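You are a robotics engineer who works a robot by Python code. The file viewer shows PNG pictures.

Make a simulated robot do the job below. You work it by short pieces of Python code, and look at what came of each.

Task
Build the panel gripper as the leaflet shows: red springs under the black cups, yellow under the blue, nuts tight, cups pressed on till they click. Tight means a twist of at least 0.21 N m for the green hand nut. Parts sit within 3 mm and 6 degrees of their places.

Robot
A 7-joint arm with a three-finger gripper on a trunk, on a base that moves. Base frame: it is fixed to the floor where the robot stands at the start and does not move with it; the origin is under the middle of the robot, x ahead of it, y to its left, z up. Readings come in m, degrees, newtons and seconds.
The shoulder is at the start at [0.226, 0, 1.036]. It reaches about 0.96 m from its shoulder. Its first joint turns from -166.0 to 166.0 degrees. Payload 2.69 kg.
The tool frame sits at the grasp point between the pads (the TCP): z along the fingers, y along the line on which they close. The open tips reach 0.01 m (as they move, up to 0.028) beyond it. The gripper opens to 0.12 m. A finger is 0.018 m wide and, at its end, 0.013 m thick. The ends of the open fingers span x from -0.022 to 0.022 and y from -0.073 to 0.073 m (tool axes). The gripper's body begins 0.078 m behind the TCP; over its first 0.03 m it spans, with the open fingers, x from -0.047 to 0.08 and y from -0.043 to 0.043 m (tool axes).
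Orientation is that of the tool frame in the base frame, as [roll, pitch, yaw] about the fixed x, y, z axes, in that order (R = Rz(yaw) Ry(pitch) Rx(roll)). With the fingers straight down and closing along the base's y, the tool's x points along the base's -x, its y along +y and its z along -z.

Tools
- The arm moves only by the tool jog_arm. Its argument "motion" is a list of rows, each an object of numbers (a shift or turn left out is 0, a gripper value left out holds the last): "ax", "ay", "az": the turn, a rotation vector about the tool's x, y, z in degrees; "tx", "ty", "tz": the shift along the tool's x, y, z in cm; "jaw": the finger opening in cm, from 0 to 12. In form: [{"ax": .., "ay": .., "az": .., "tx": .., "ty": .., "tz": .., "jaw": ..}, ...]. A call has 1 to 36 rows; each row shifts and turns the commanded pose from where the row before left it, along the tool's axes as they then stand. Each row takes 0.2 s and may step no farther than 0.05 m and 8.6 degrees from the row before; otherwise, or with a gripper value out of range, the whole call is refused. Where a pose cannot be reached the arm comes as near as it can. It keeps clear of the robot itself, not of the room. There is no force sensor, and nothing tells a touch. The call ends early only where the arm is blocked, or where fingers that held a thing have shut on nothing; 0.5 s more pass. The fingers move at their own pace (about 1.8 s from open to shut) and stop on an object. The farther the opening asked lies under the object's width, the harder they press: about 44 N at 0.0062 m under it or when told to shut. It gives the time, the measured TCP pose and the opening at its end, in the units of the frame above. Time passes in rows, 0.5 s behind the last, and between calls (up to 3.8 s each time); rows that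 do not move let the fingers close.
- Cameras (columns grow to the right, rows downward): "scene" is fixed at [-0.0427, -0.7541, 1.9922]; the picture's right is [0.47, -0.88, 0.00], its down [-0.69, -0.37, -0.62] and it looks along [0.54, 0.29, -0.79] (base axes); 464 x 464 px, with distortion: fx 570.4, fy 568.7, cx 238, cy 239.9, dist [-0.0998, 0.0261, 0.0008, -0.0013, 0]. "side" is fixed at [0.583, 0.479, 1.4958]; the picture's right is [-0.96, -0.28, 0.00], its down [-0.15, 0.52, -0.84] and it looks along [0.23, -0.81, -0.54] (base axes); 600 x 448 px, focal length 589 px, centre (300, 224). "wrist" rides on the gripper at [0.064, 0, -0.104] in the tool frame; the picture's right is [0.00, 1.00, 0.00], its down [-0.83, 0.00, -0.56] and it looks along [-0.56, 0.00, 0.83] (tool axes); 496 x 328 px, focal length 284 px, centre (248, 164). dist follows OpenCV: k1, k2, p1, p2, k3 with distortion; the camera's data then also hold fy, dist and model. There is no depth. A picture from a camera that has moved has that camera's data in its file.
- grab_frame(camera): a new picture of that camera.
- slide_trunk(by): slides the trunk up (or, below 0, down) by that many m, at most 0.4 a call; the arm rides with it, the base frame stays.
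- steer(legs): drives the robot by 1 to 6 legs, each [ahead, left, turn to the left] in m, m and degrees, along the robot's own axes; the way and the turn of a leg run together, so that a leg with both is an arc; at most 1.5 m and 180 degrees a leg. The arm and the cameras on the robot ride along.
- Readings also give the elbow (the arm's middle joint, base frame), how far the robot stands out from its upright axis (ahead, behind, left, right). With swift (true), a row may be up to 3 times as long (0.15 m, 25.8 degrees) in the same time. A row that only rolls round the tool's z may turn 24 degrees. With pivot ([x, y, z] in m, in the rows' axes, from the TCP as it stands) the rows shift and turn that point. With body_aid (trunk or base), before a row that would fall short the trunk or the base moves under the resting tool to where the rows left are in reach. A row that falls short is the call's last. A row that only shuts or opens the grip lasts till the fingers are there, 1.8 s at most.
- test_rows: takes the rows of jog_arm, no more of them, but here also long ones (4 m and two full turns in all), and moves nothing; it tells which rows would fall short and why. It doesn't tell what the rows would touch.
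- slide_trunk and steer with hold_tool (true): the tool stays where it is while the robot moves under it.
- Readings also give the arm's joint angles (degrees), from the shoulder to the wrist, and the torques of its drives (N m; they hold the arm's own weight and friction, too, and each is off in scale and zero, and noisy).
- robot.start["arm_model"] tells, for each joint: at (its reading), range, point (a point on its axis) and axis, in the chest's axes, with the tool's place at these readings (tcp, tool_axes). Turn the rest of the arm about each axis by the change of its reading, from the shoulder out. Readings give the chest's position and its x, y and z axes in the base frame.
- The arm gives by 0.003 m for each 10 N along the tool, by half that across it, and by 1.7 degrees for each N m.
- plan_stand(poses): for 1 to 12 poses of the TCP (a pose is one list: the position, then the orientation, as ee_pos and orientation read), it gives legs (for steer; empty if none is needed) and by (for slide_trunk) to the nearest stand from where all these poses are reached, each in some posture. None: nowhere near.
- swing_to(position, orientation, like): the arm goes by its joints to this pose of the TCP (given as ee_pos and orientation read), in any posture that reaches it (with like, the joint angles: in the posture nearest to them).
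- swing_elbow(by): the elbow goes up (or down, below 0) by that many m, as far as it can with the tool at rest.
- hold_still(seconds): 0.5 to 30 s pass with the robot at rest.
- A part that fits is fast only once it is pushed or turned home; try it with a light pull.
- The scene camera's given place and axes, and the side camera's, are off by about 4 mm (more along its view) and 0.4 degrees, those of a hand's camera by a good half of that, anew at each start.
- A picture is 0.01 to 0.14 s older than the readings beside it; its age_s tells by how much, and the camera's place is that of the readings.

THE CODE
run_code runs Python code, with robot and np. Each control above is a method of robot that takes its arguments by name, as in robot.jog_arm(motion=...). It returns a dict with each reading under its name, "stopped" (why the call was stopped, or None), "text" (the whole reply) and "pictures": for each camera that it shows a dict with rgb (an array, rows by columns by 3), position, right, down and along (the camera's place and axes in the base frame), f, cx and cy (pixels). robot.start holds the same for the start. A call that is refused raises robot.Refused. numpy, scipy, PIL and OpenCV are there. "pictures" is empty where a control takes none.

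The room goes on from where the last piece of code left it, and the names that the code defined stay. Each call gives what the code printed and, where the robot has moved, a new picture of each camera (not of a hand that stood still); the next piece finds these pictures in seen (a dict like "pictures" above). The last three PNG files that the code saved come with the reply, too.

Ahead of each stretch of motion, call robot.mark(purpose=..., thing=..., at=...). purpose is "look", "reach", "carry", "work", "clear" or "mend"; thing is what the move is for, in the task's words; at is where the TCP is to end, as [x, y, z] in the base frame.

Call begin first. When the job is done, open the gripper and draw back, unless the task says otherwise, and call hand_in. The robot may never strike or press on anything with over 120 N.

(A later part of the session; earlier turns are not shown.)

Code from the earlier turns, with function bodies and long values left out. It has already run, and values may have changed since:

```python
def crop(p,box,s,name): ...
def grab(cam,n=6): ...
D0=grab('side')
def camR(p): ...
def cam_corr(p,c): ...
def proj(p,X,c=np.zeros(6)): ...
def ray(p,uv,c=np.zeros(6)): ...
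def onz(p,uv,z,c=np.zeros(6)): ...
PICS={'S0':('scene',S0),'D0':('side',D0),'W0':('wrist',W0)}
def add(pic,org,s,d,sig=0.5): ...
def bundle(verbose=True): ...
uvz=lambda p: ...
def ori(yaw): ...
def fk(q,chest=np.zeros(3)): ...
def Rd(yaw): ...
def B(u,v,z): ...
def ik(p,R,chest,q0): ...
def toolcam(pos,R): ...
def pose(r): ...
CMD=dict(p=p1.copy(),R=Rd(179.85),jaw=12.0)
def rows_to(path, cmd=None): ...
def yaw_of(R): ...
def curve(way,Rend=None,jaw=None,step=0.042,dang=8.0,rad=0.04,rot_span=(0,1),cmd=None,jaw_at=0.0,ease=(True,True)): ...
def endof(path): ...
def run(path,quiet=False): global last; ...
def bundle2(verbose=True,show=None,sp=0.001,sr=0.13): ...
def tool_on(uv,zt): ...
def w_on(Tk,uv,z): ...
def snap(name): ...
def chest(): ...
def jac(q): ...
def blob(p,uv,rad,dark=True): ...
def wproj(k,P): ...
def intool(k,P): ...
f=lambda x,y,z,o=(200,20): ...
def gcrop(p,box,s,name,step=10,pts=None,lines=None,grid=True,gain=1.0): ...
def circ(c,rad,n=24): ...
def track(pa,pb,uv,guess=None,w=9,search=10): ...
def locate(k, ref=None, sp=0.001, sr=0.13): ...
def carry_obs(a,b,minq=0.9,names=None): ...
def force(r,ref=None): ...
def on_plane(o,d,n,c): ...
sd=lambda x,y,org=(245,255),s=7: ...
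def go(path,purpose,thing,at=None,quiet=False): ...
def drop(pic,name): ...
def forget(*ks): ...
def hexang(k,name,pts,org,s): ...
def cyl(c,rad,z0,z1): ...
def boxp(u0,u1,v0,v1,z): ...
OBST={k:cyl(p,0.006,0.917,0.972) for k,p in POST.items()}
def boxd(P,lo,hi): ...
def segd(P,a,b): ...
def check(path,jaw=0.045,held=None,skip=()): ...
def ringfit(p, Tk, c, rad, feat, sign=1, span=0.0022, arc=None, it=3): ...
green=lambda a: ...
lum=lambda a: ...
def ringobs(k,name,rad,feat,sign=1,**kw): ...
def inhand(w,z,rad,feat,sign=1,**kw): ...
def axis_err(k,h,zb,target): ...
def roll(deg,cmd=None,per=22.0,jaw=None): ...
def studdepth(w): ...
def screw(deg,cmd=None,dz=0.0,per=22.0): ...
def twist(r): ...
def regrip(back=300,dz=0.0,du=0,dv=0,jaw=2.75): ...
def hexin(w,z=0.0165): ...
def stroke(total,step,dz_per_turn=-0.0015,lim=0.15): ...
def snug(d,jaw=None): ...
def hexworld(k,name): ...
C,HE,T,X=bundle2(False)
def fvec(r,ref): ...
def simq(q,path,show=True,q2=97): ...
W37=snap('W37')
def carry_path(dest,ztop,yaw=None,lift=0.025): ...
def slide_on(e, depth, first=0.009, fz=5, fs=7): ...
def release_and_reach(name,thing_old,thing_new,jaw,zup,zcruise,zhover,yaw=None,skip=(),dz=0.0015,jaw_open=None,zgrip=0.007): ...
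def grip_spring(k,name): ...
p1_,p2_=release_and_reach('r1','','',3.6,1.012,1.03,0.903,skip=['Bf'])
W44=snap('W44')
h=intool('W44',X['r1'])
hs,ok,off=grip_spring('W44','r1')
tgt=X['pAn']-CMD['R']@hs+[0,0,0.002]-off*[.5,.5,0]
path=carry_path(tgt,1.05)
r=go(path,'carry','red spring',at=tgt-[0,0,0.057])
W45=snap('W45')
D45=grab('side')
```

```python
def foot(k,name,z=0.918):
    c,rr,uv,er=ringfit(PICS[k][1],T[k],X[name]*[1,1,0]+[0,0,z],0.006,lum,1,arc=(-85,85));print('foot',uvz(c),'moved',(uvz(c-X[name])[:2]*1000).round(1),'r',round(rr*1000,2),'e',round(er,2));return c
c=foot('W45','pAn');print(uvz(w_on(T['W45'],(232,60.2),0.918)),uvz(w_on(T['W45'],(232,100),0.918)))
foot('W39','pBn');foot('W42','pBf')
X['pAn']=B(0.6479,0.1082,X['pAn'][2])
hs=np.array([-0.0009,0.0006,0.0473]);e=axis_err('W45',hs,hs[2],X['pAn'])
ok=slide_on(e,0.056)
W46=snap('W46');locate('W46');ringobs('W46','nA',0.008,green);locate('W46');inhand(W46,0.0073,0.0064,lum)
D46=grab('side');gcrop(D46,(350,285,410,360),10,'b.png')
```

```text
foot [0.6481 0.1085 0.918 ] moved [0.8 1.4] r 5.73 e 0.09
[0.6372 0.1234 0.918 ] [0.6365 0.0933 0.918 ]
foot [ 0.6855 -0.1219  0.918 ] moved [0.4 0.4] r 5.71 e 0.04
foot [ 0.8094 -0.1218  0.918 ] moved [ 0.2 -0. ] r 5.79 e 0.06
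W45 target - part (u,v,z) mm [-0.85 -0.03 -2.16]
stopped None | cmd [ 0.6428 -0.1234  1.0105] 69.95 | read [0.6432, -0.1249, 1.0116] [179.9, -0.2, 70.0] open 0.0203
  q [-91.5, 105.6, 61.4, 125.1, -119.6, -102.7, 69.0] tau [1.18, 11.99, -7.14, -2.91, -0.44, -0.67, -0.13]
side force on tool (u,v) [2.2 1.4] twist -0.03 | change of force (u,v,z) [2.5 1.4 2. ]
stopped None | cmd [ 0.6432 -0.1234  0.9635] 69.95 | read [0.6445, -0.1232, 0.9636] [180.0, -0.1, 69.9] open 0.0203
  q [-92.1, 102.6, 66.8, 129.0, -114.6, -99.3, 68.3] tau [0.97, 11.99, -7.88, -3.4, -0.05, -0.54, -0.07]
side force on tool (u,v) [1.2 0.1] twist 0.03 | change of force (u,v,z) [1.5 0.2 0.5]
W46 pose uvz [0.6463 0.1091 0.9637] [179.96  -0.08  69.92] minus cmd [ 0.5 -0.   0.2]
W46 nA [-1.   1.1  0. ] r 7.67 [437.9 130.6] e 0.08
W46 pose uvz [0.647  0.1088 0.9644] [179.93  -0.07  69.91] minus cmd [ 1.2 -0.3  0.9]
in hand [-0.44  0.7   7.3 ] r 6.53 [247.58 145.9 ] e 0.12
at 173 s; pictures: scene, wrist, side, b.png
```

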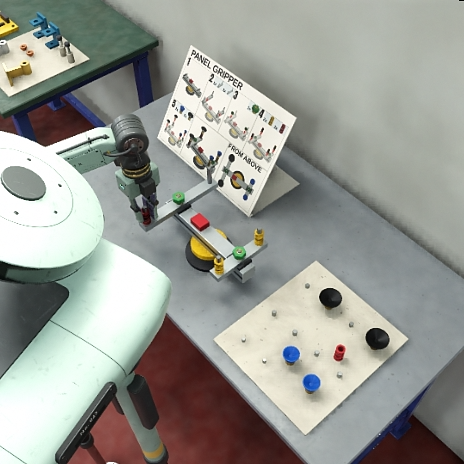

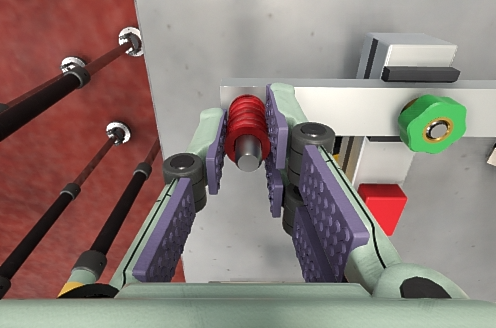

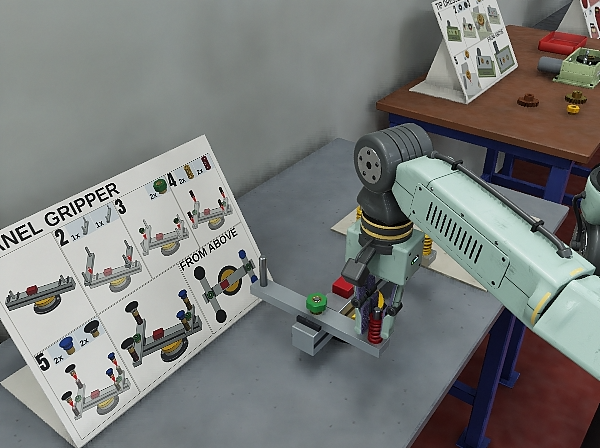

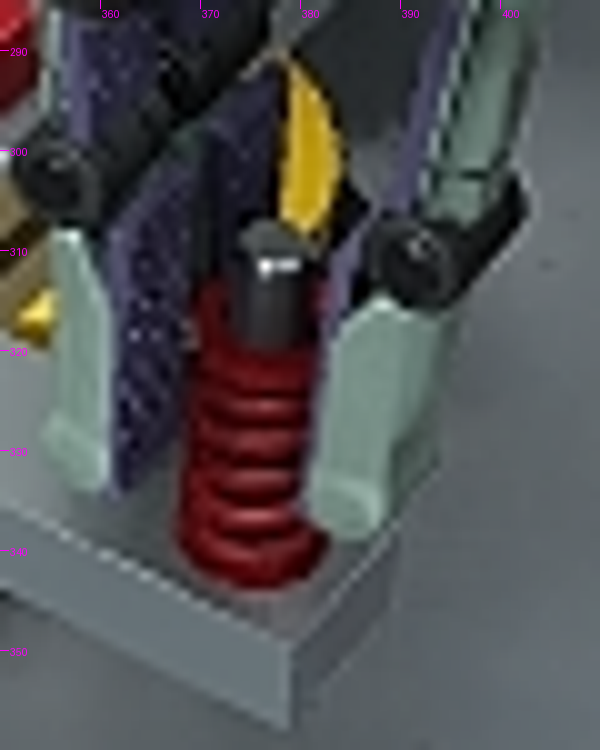

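```python
OBST['An']=np.r_[OBST['An'],cyl(X['pAn'],0.011,0.918,0.958)];OBST.pop('r1')
p1_,p2_=release_and_reach('r2','','',3.6,1.012,1.035,0.903,skip=['An'],dz=0.0003)
go(p1_,'clear','red spring',quiet=True);Wc=snap('Wc')
r=go(p2_,'reach','second red spring',at=X['r2']+[0,0,0.007])
W47=snap('W47');locate('W47');ringobs('W47','r2',0.0064,lum);locate('W47');h=intool('W47',X['r2']);print(h,X['r2'],last['elbow'])
gcrop(W47,(0,0,496,230),2.8,'a.png',pts=wproj('W47',np.r_[circ(X['r2'],0.0106),circ(X['r2']-[0,0,0.04],0.0106),circ(X['b1'],0.02),circ(X['b2'],0.02),circ(X['k2'],0.027),circ(X['k1'],0.027)]))
```

```text
22 rows; q end [   6.   97.   80.  107. -100.  -98.   -4.] elbow [ 0.763 -0.072  1.085] | nearest [(('tips', 'barA'), 16), (('tips', 'k2'), 29), (('tips', 'Bn'), 29), (('arm', 'Bf'), 43), (('arm', 'Bn'), 44)] | arm (43, 'Bf')
every row is in reach
stopped None | cmd [ 0.5745 -0.6724  0.903 ] 69.95 | read [0.5758, -0.6739, 0.9022] [180.0, -0.1, 70.0] open 0.0357
  q [4.9, 104.9, 85.7, 106.9, -105.5, -89.8, -2.5] tau [0.95, 15.33, -9.94, -1.77, 0.09, -0.15, -0.1]
W47 pose uvz [ 0.7747 -0.4303  0.9022] [-179.97   -0.04   69.96] minus cmd [ 1.5 -1.  -0.8]
W47 r2 [ 0.9 -0.2  0. ] r 6.37 [245.4 115. ] e 0.13
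W47 pose uvz [ 0.7739 -0.4304  0.9023] [-179.95   -0.03   69.95] minus cmd [ 0.7 -1.1 -0.7]
[ 0.0011 -0.0007  0.0385] [ 0.5745 -0.6724  0.8638] [0.6811, -0.3299, 1.1307]
at 179 s; pictures: scene, wrist, side, a.png
```

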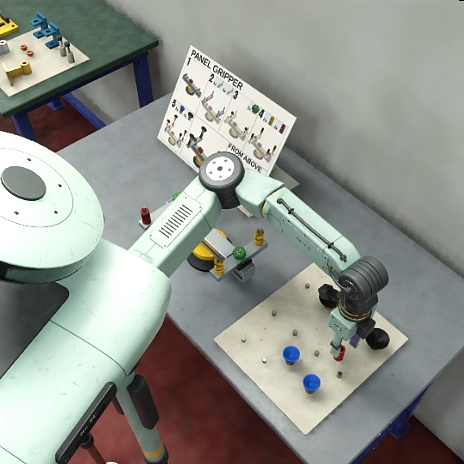

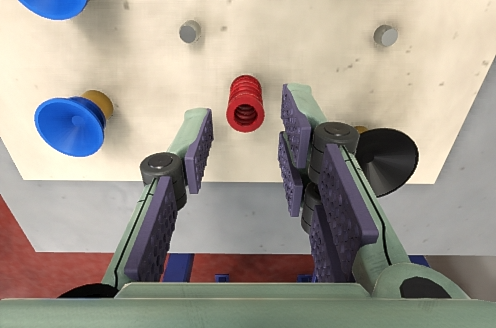

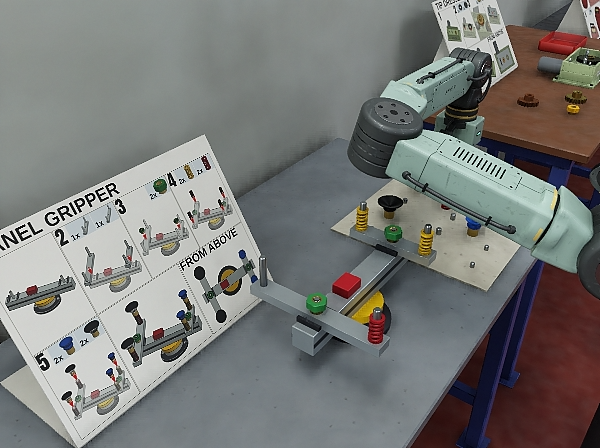

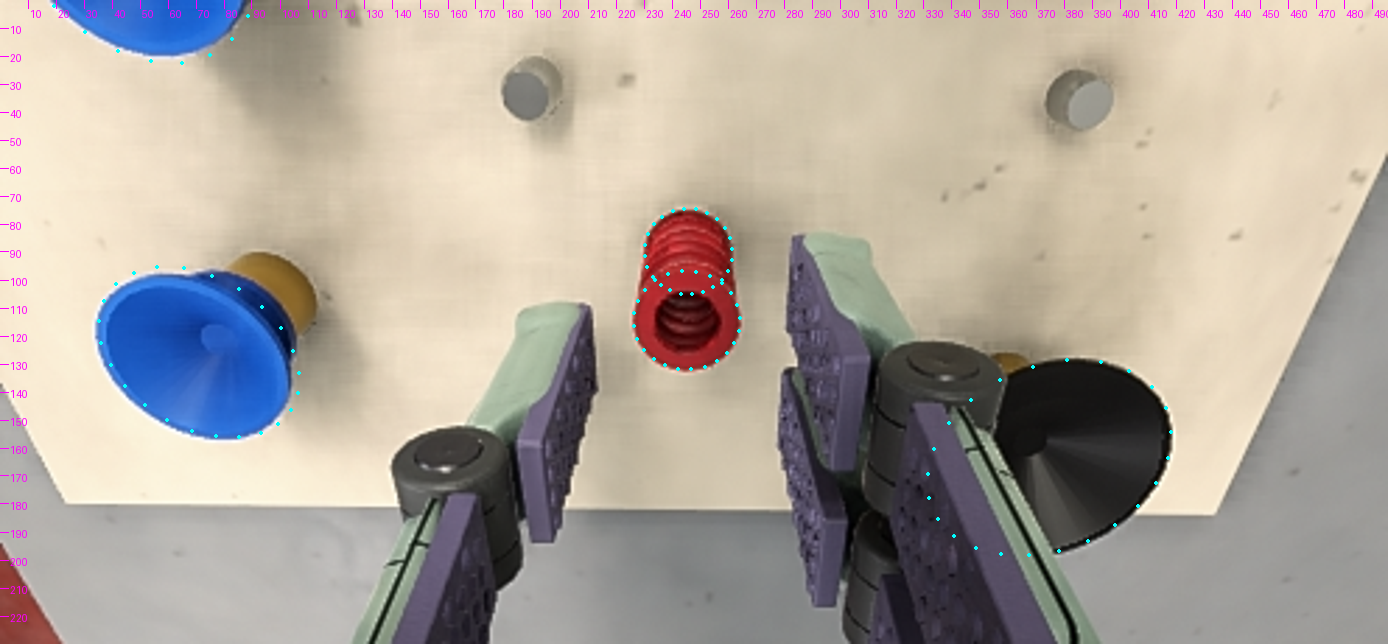

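```python
hs,ok,off=grip_spring('W47','r2')
X['pAf']=B(0.8475,0.1079,0.9724)
if ok:
    tgt=X['pAf']-CMD['R']@hs+[0,0,0.002]-off*[.5,.5,0]
    path=carry_path(tgt,1.05);check(path,jaw=0.021,held=(0.011,0.0473),skip=['r2'])
    r=go(path,'carry','second red spring',at=tgt-[0,0,0.057]);force(r);REF=r
    W48=snap('W48');locate('W48');ringobs('W48','nA',0.008,green);locate('W48');inhand(W48,0.0073,0.0064,lum)
    c=foot('W48','pAf');e=axis_err('W48',hs,hs[2],X['pAf'])
    gcrop(W48,(60,40,300,170),5.5,'a.png',pts=wproj('W48',np.r_[circ(X['pAf']-[0,0,0.0545],0.0058),circ(X['nA'],0.008)]))
```

```text
stopped None | cmd [ 0.5739 -0.6712  0.8715] 69.95 | read [0.5735, -0.672, 0.8713] [180.0, -0.1, 69.9] open 0.02
  q [4.9, 102.7, 88.5, 108.4, -102.5, -87.4, -3.2] tau [1.02, 15.44, -9.44, -1.86, 0.11, -0.21, -0.06]
side force on tool (u,v) [-0.   0.2] twist 0.04
in hand [0.77 0.33 7.3 ] r 6.43 [246.79 143.66] e 0.08
23 rows; q end [ -53.   97.   63.   94. -100. -116.   66.] elbow [0.538 0.205 1.095] | nearest [(('held', 'Af'), 2), (('tips', 'Af'), 20), (('knuckle', 'k2'), 25), (('held', 'Bf'), 30), (('tips', 'k2'), 33)] | arm (43, 'An')
every row is in reach
stopped None | cmd [ 0.8311 -0.195   1.0217] 69.95 | read [0.8307, -0.1949, 1.0231] [180.0, -0.1, 69.9] open 0.02
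  q [-57.4, 106.5, 72.3, 93.6, -108.2, -105.8, 68.6] tau [0.92, 16.04, -9.48, -1.92, 0.03, -0.11, -0.13]
side force on tool (u,v) [-0.4  0.4] twist -0.03
W48 pose uvz [0.8466 0.1071 1.0235] [-179.97   -0.06   69.9 ] minus cmd [-0.2 -0.6  1.8]
W48 nA [-1.6  0.1  0. ] r 7.78 [101.1  87.3] e 0.06
W48 pose uvz [0.8476 0.1073 1.023 ] [179.98  -0.07  69.91] minus cmd [ 0.8 -0.4  1.3]
in hand [0.83 0.35 7.3 ] r 6.48 [246.82 143.56] e 0.07
foot [0.848  0.1082 0.918 ] moved [0.5 0.3] r 5.73 e 0.05
W48 target - part (u,v,z) mm [-0.46 -0.22 -3.26]
at 186 s; pictures: scene, wrist, side, b.png, a.png
```

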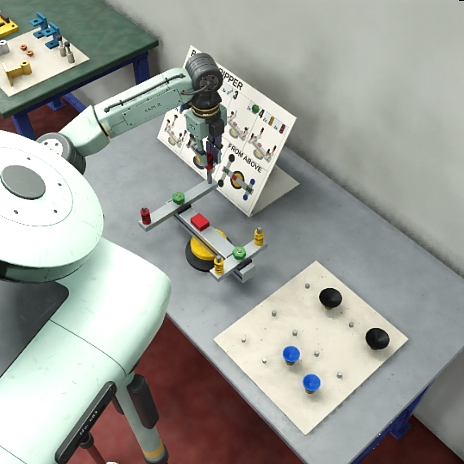

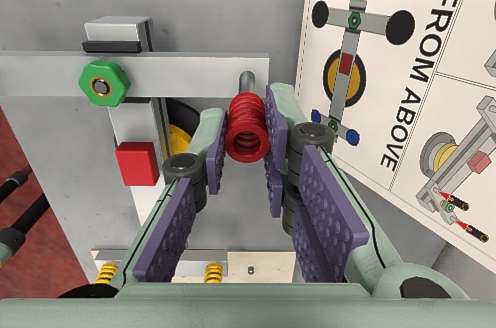

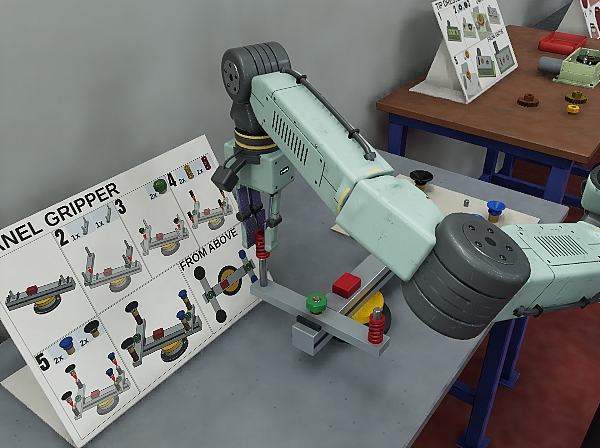

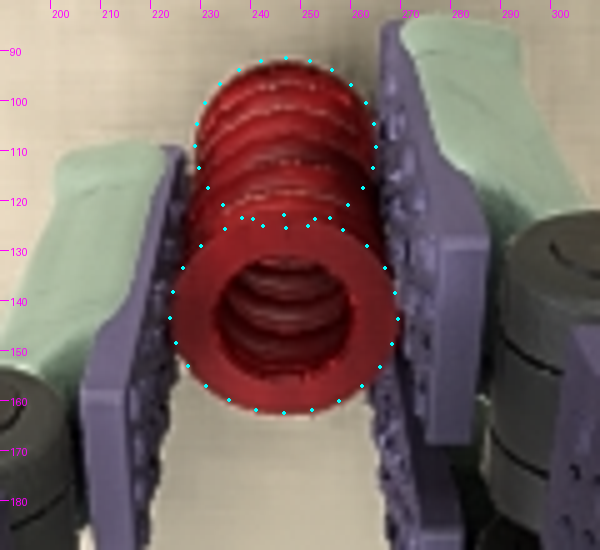

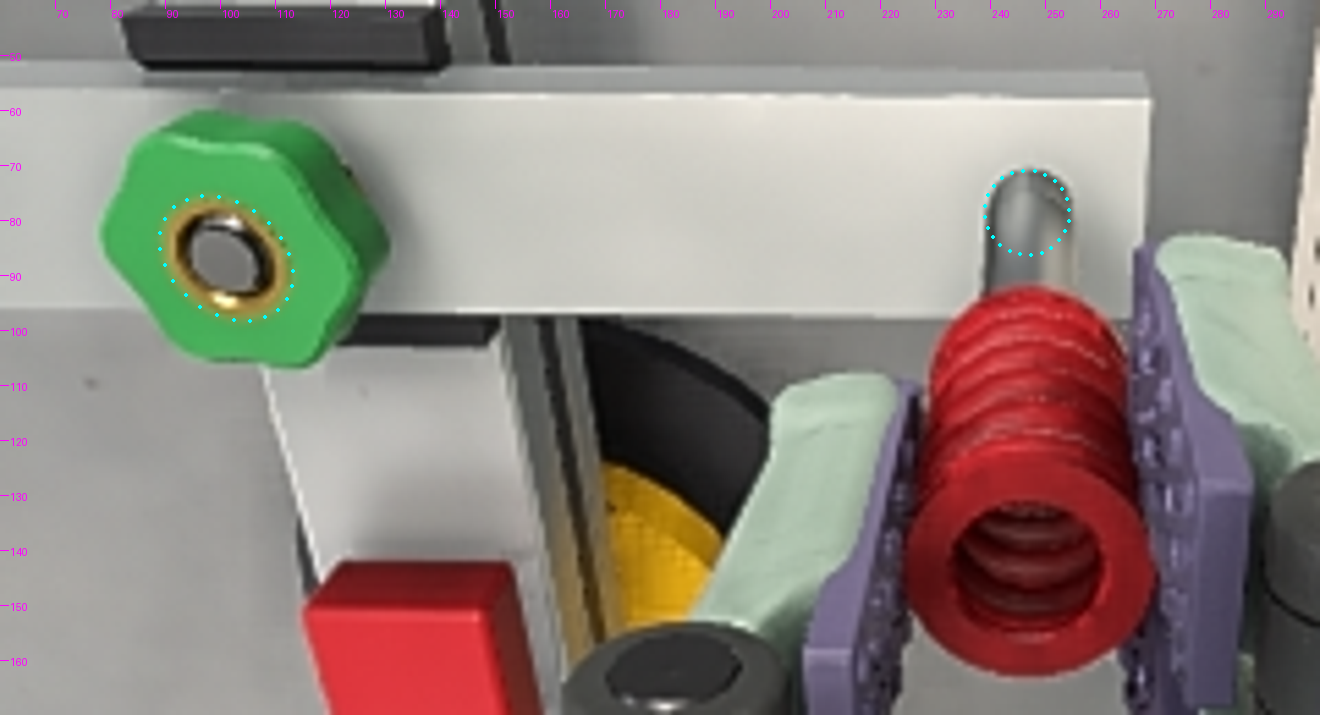

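```python
X['pAf']=B(0.8478,0.1081,0.9724);e=axis_err('W48',hs,hs[2],X['pAf'])
ok=slide_on(e,0.056)
W49=snap('W49');locate('W49');ringobs('W49','nA',0.008,green);locate('W49');inhand(W49,0.0073,0.0064,lum)
def prof(c,pr): return np.concatenate([circ([c[0],c[1],0.8235+z/1000],rr/1000,28) for rr,z in pr])
gcrop(D0,(370,188,412,225),24,'a.png',gain=1.8,pts=proj(D0,prof(X['k1'],[(11,0),(27,36)]),C['side']))
gcrop(D0,(458,205,495,242),24,'b.png',gain=1.3,pts=proj(D0,prof(X['b1'],[(11,0),(19,36)]),C['side']))
gcrop(W37,(195,190,270,285),10,'c.png',pts=wproj('W37',prof(X['b1'],[(11,0),(19,36)])))
for k in ['k1','k2','b1','b2']: print(k,uvz(X[k]))
```

```text
W48 target - part (u,v,z) mm [-0.16 -0.02 -3.26]
stopped None | cmd [ 0.8309 -0.1949  1.0094] 69.95 | read [0.83, -0.1943, 1.0108] [180.0, -0.1, 69.9] open 0.02
  q [-57.6, 105.2, 73.0, 94.9, -107.1, -105.0, 68.1] tau [0.97, 16.41, -9.55, -1.81, 0.18, -0.1, -0.09]
side force on tool (u,v) [-0.6 -0.1] twist 0.01 | change of force (u,v,z) [-0.2 -0.4 -0.4]
stopped None | cmd [ 0.8309 -0.195   0.9624] 69.95 | read [0.8314, -0.1957, 0.9658] [179.8, -0.3, 70.0] open 0.02
  q [-58.6, 102.1, 76.1, 98.5, -104.0, -101.6, 67.0] tau [3.01, 12.69, -6.29, 0.26, -0.86, 0.24, -0.16]
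side force on tool (u,v) [-0.3  4.1] twist -0.06 | change of force (u,v,z) [0.1 3.9 9.8]
W49 pose uvz [0.8469 0.1071 0.9652] [179.8   -0.27  69.97] minus cmd [ 0.2 -0.5  2.7]
W49 nA [-0.   0.1  0. ] r 7.75 [ 54.2 124.3] e 0.05
W49 pose uvz [0.8469 0.107  0.9652] [179.8   -0.27  69.98] minus cmd [ 0.3 -0.6  2.7]
in hand [0.73 0.56 7.3 ] r 6.87 [247.28 143.73] e 0.13
k1 [ 0.8555 -0.3218  0.86  ]
k2 [ 0.8557 -0.4658  0.86  ]
b1 [ 0.6848 -0.3641  0.8597]
b2 [ 0.6704 -0.4407  0.8588]
at 189 s; pictures: scene, wrist, side, a.png, b.png, c.png
```

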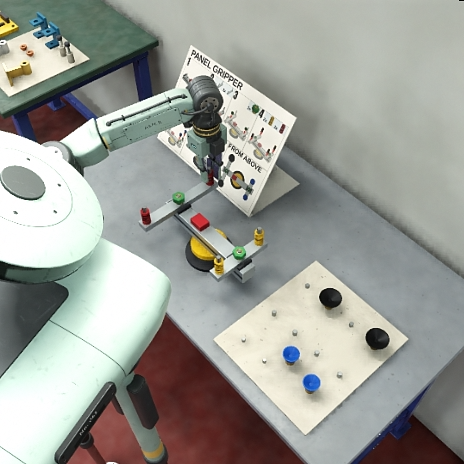

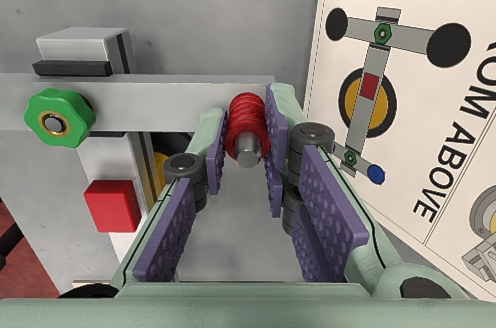

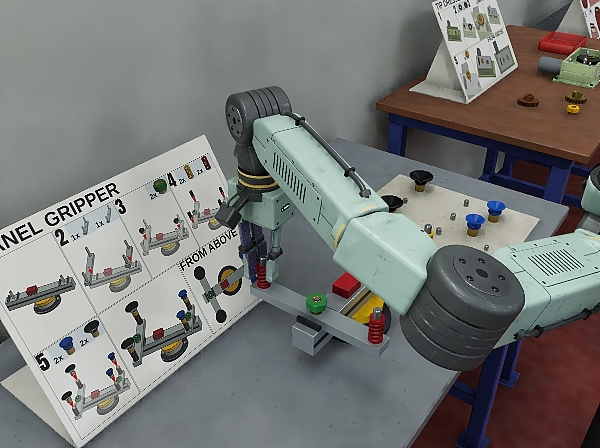

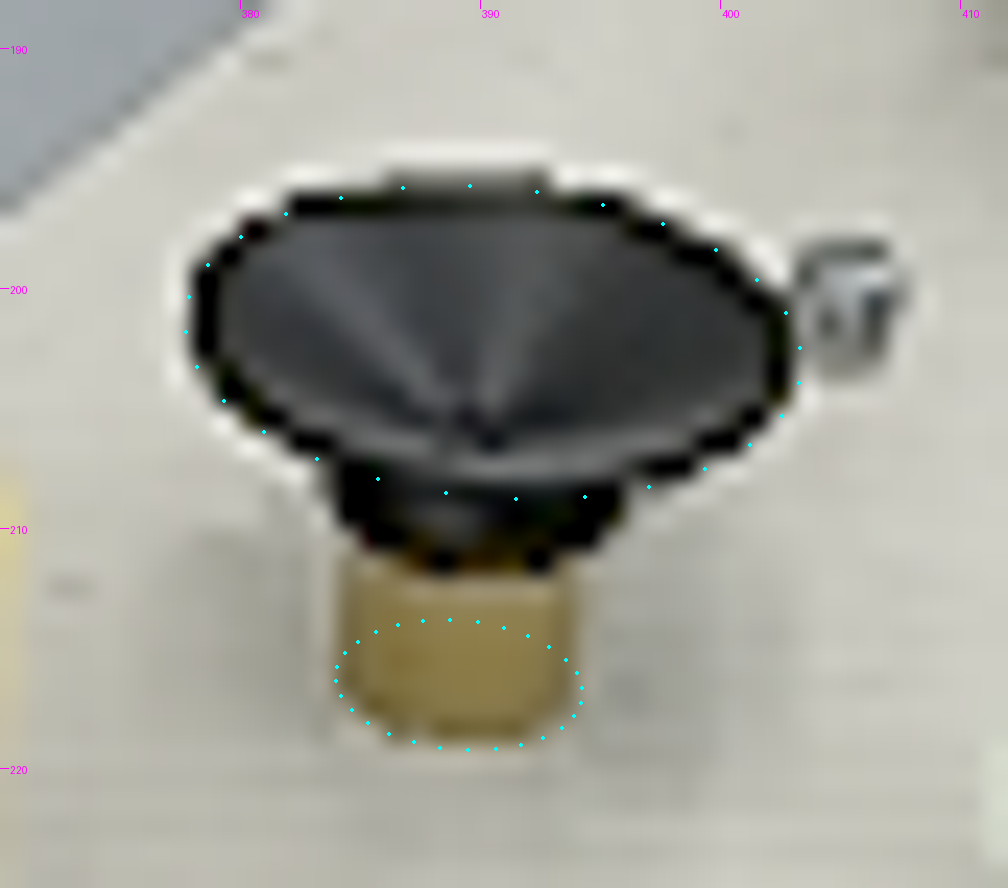

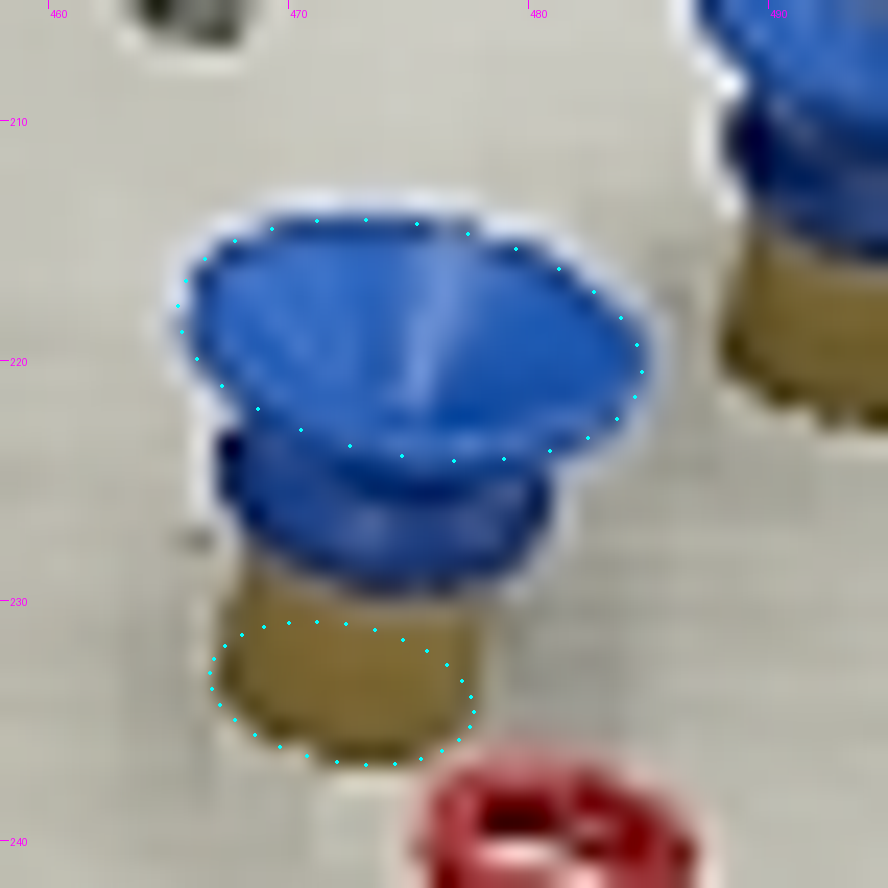

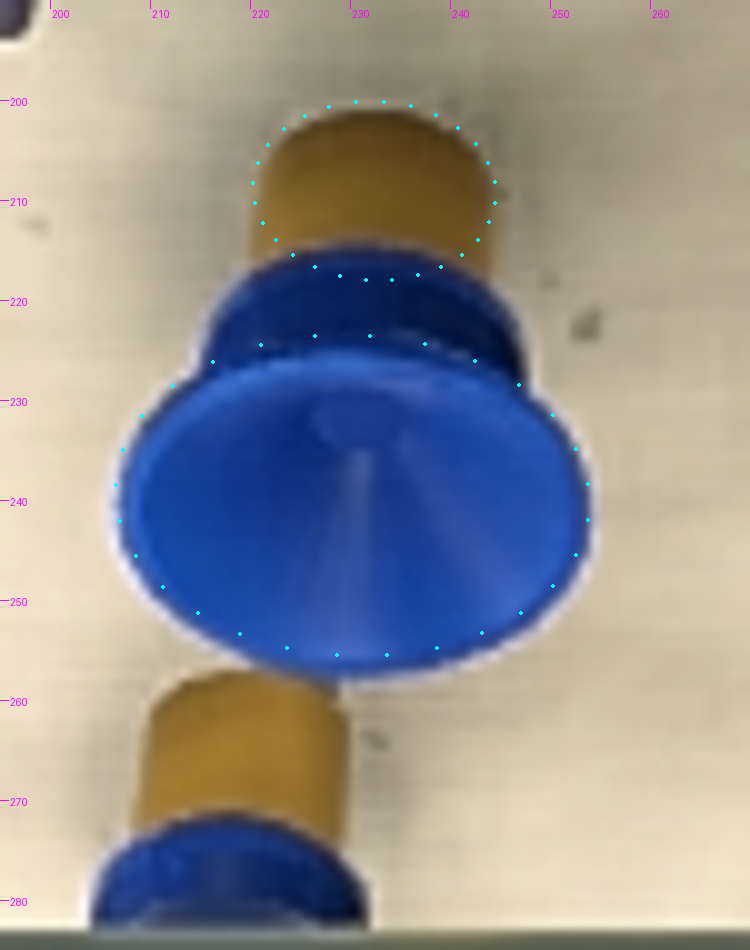

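```python
OBST['Af']=np.r_[OBST['Af'],cyl(X['pAf'],0.011,0.918,0.958)];OBST.pop('r2')
p1_,p2_=release_and_reach('k1','','',6.8,1.012,1.035,0.90,skip=['Af'],dz=0.0015,jaw_open=3.6)
go(p1_,'clear','second red spring',quiet=True);Wd=snap('Wd')
r=go(p2_,'reach','black cup',at=X['k1']+[0,0,0.013])
W50=snap('W50');locate('W50');ringobs('W50','k1',0.027,lum);locate('W50');h=intool('W50',X['k1']);print(h,last['elbow'])
gcrop(W50,(150,50,350,190),6,'a.png',gain=1.6,pts=wproj('W50',np.r_[circ(X['k1'],0.027)]))
D50=grab('side');gcrop(D50,(240,190,450,370),6,'b.png')
```

```text
19 rows; q end [ -9.  97.  81. 104. -99. -97.  13.] elbow [0.736 0.016 1.087] | nearest [(('tips', 'barA'), 16), (('tips', 'Bf'), 28), (('tips', 'n1'), 34), (('knuckle', 'n1'), 37), (('tips', 'beam'), 40)] | arm (42, 'An')
every row is in reach
stopped None | cmd [ 0.6892 -0.6004  0.9   ] 69.95 | read [0.6902, -0.6, 0.8988] [-179.9, -0.1, 70.0] open 0.0685
  q [-9.9, 106.6, 88.3, 104.3, -106.6, -87.7, 15.5] tau [0.85, 15.38, -9.57, -2.36, 0.05, -0.19, -0.05]
W50 pose uvz [ 0.8562 -0.3215  0.8988] [-179.91   -0.1    69.98] minus cmd [ 0.7  0.3 -1.2]
W50 k1 [ 1.  -0.3  0. ] r 26.88 [247.2 117.2] e 0.09
W50 pose uvz [ 0.8553 -0.3215  0.8988] [-179.89   -0.1    69.97] minus cmd [-0.3  0.3 -1.2]
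[-0.0003  0.0003  0.0388] [0.6839, -0.2384, 1.1403]
at 194 s; pictures: scene, wrist, side, a.png, b.png
```

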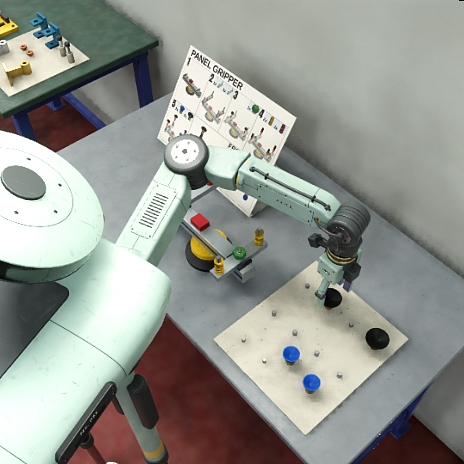

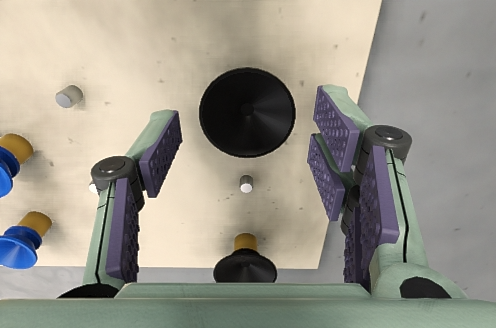

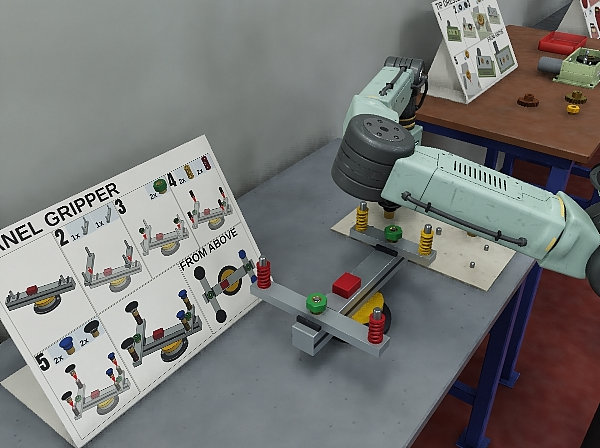

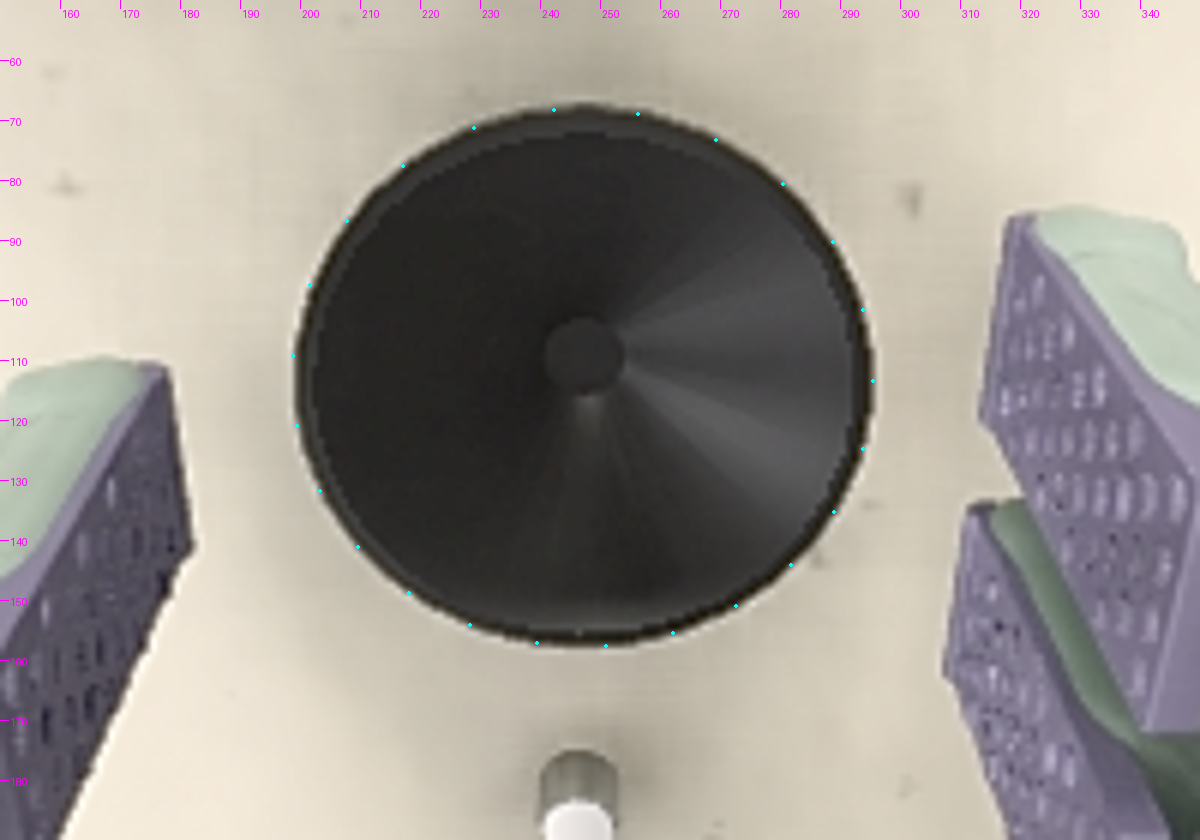

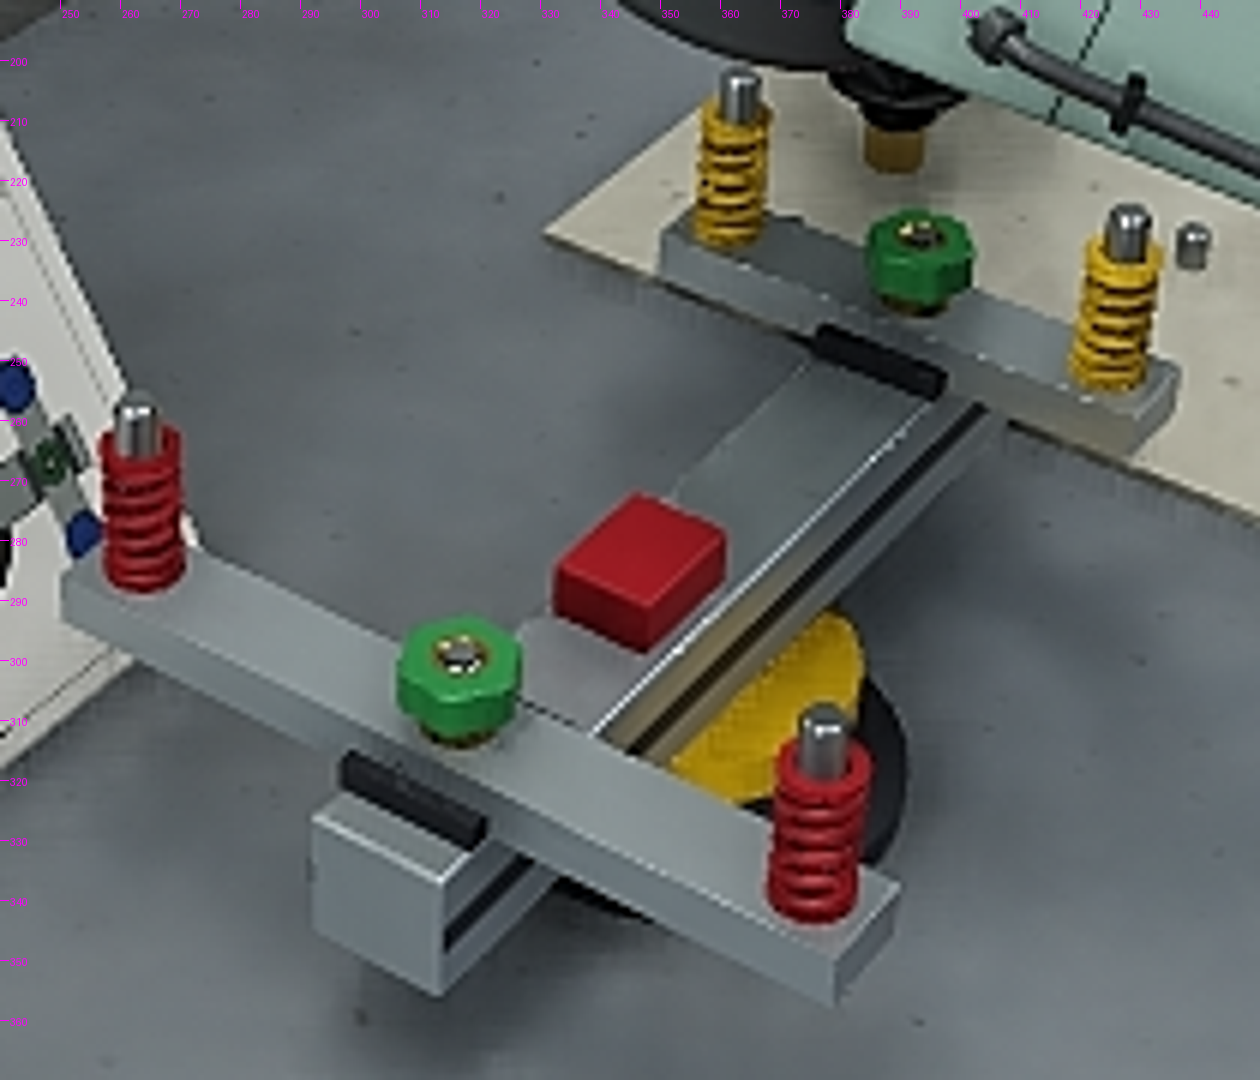

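```python
ZC=0.015
def grip_cup(k,name,rad,feat,sign):
    h=intool(k,X[name]);off=T[k][0]-CMD['p']
    tgt=CMD['p']+CMD['R']@np.array([h[0],h[1]-0.0002,h[2]-ZC])
    r=run(curve([tgt],step=0.02)+[(tgt,CMD['R'],round(rad*200-0.8,2))]);force(r)
    w=grab('wrist',4);c,rr=inhand(w,ZC,rad,feat,sign)
    gcrop(w,(170,65,330,195),6,'b.png',gain=1.6,pts=proj(HE,np.r_[circ(c,rad),circ(c+[0,0,0.011],0.004,12),circ(c+[0,0,0.036],0.0107)]))
    return c,off
hc,off=grip_cup('W50','k1',0.027,lum,1)
W51=snap('W51');locate('W51')
D51=grab('side');gcrop(D51,(370,188,412,225),16,'a.png',gain=1.8,pts=proj(D0,prof(X['k1'],[(11,0),(27,36)]),C['side']))
```

```text
stopped None | cmd [ 0.6892 -0.6008  0.8762] 69.95 | read [0.6882, -0.5998, 0.8757] [-179.9, -0.1, 70.0] open 0.0527
  q [-9.5, 104.6, 90.1, 105.0, -104.2, -86.3, 14.9] tau [1.14, 15.91, -9.64, -2.35, 0.08, -0.15, -0.07]
side force on tool (u,v) [-0.   0.4] twist 0.03
in hand [ 1.1   0.47 15.  ] r 26.91 [247.15 135.16] e 0.09
W51 pose uvz [ 0.8548 -0.3225  0.8756] [-179.81   -0.1    69.94] minus cmd [-0.9 -0.4 -0.6]
at 196 s; pictures: scene, wrist, side, b.png, a.png
```

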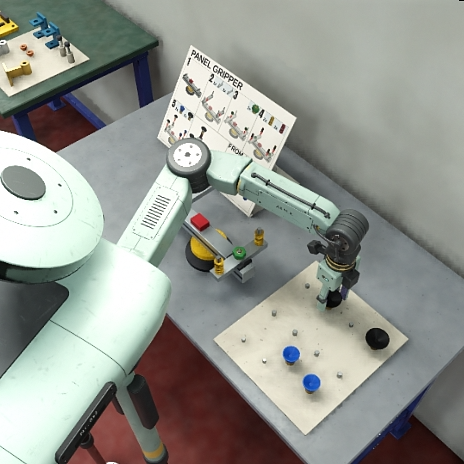

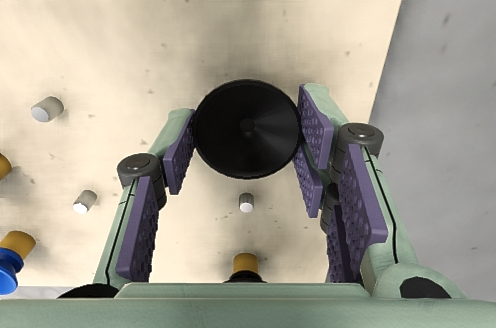

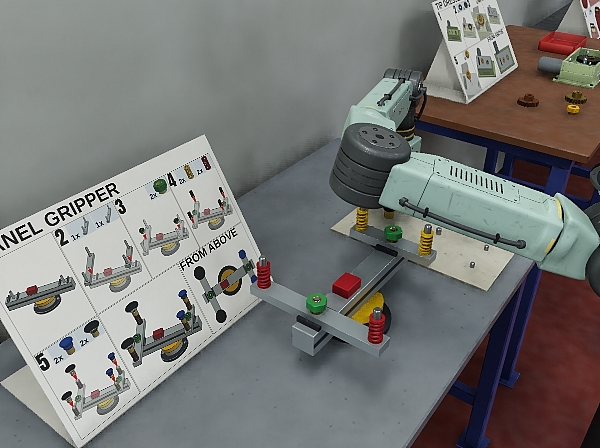

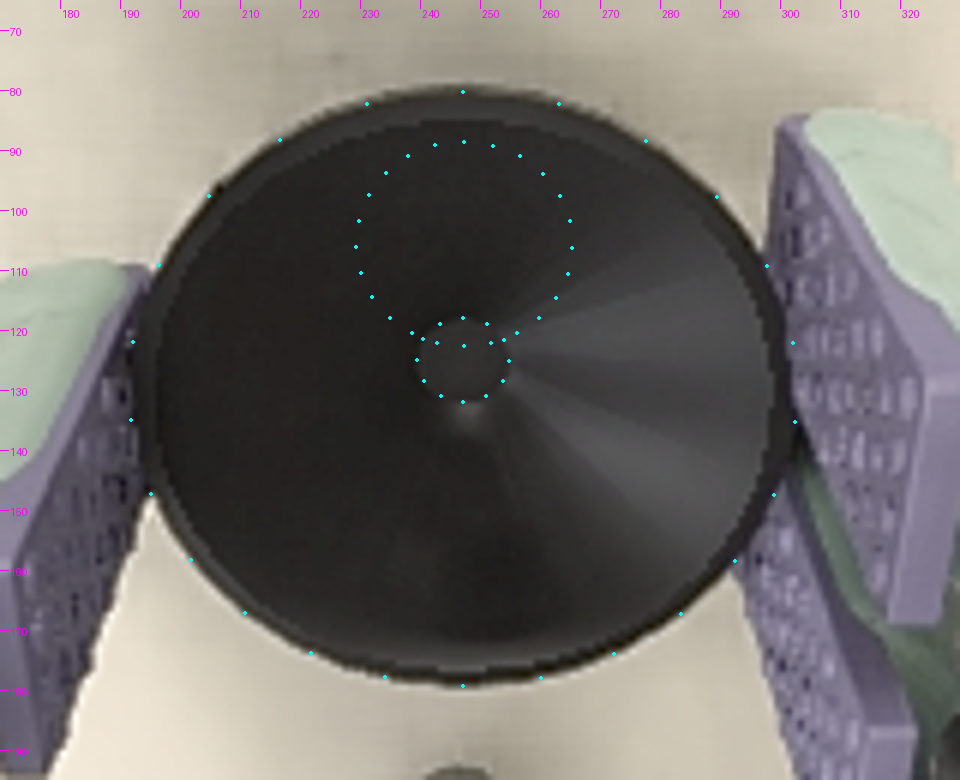

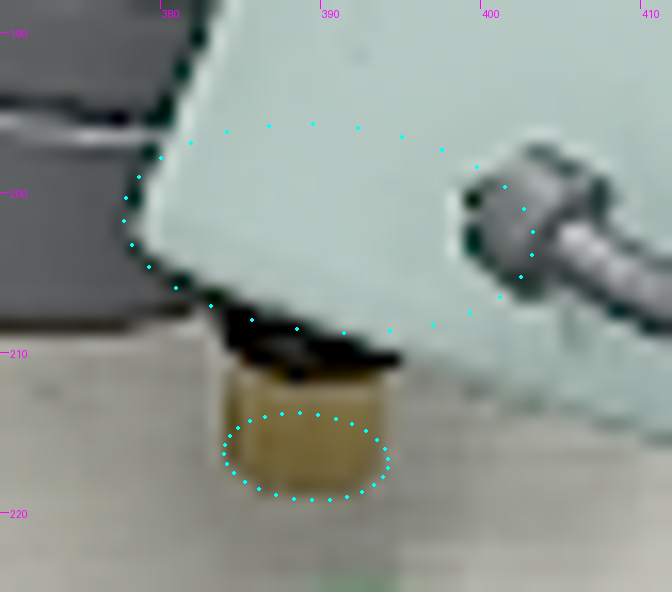

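```python
hs=np.array([hc[0]-0.0002,hc[1],0.052])
tgt=X['pAf']-CMD['R']@hs+[0,0,0.0025]
path=carry_path(tgt,1.056);check(path,jaw=0.053,held=(0.027,0.052),skip=['k1'])
r=go(path,'carry','black cup',at=tgt-[0,0,0.017]);force(r);REF=r
W52=snap('W52');locate('W52');ringobs('W52','nA',0.008,green);locate('W52');c,_=inhand(W52,ZC,0.027,lum)
e=axis_err('W52',hs,hs[2],X['pAf'])
gcrop(W52,(70,40,330,195),5,'a.png',gain=1.4,pts=np.r_[wproj('W52',np.r_[circ(X['pAf']-[0,0,0.0545],0.0106),circ(X['nA'],0.008)]),proj(HE,np.r_[circ(hc,0.027),circ(hc+[0,0,0.011],0.004,12)])])
D52=grab('side');gcrop(D52,(235,215,295,295),12,'b.png',gain=1.4)
```

```text
20 rows; q end [ -53.   97.   63.   93.  -99. -116.   66.] elbow [0.541 0.204 1.097] | nearest [(('held', 'Af'), 2), (('tips', 'Af'), 25), (('held', 'Bf'), 33), (('arm', 'An'), 43), (('tips', 'Bf'), 55)] | arm (43, 'An')
every row is in reach
stopped None | cmd [ 0.8314 -0.1956  1.0269] 69.95 | read [0.8315, -0.1958, 1.0252] [-179.9, -0.2, 69.9] open 0.0527
  q [-57.7, 108.5, 73.8, 93.2, -109.9, -104.5, 69.3] tau [0.68, 16.35, -9.58, -2.68, 0.11, -0.29, -0.16]
side force on tool (u,v) [ 0.1 -0.1] twist -0.06
W52 pose uvz [0.8471 0.1065 1.0248] [-179.84   -0.15   69.87] minus cmd [-0.2 -0.7 -2.1]
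W52 nA [-0.6 -0.5  0. ] r 7.76 [103.2  86.4] e 0.05
W52 pose uvz [0.8473 0.107  1.0246] [-179.86   -0.17   69.86] minus cmd [-0.  -0.2 -2.3]
in hand [ 1.1   0.38 15.  ] r 26.97 [246.96 135.17] e 0.10
W52 target - part (u,v,z) mm [ 0.18  0.01 -0.16]
at 200 s; pictures: scene, wrist, side, a.png, b.png
```

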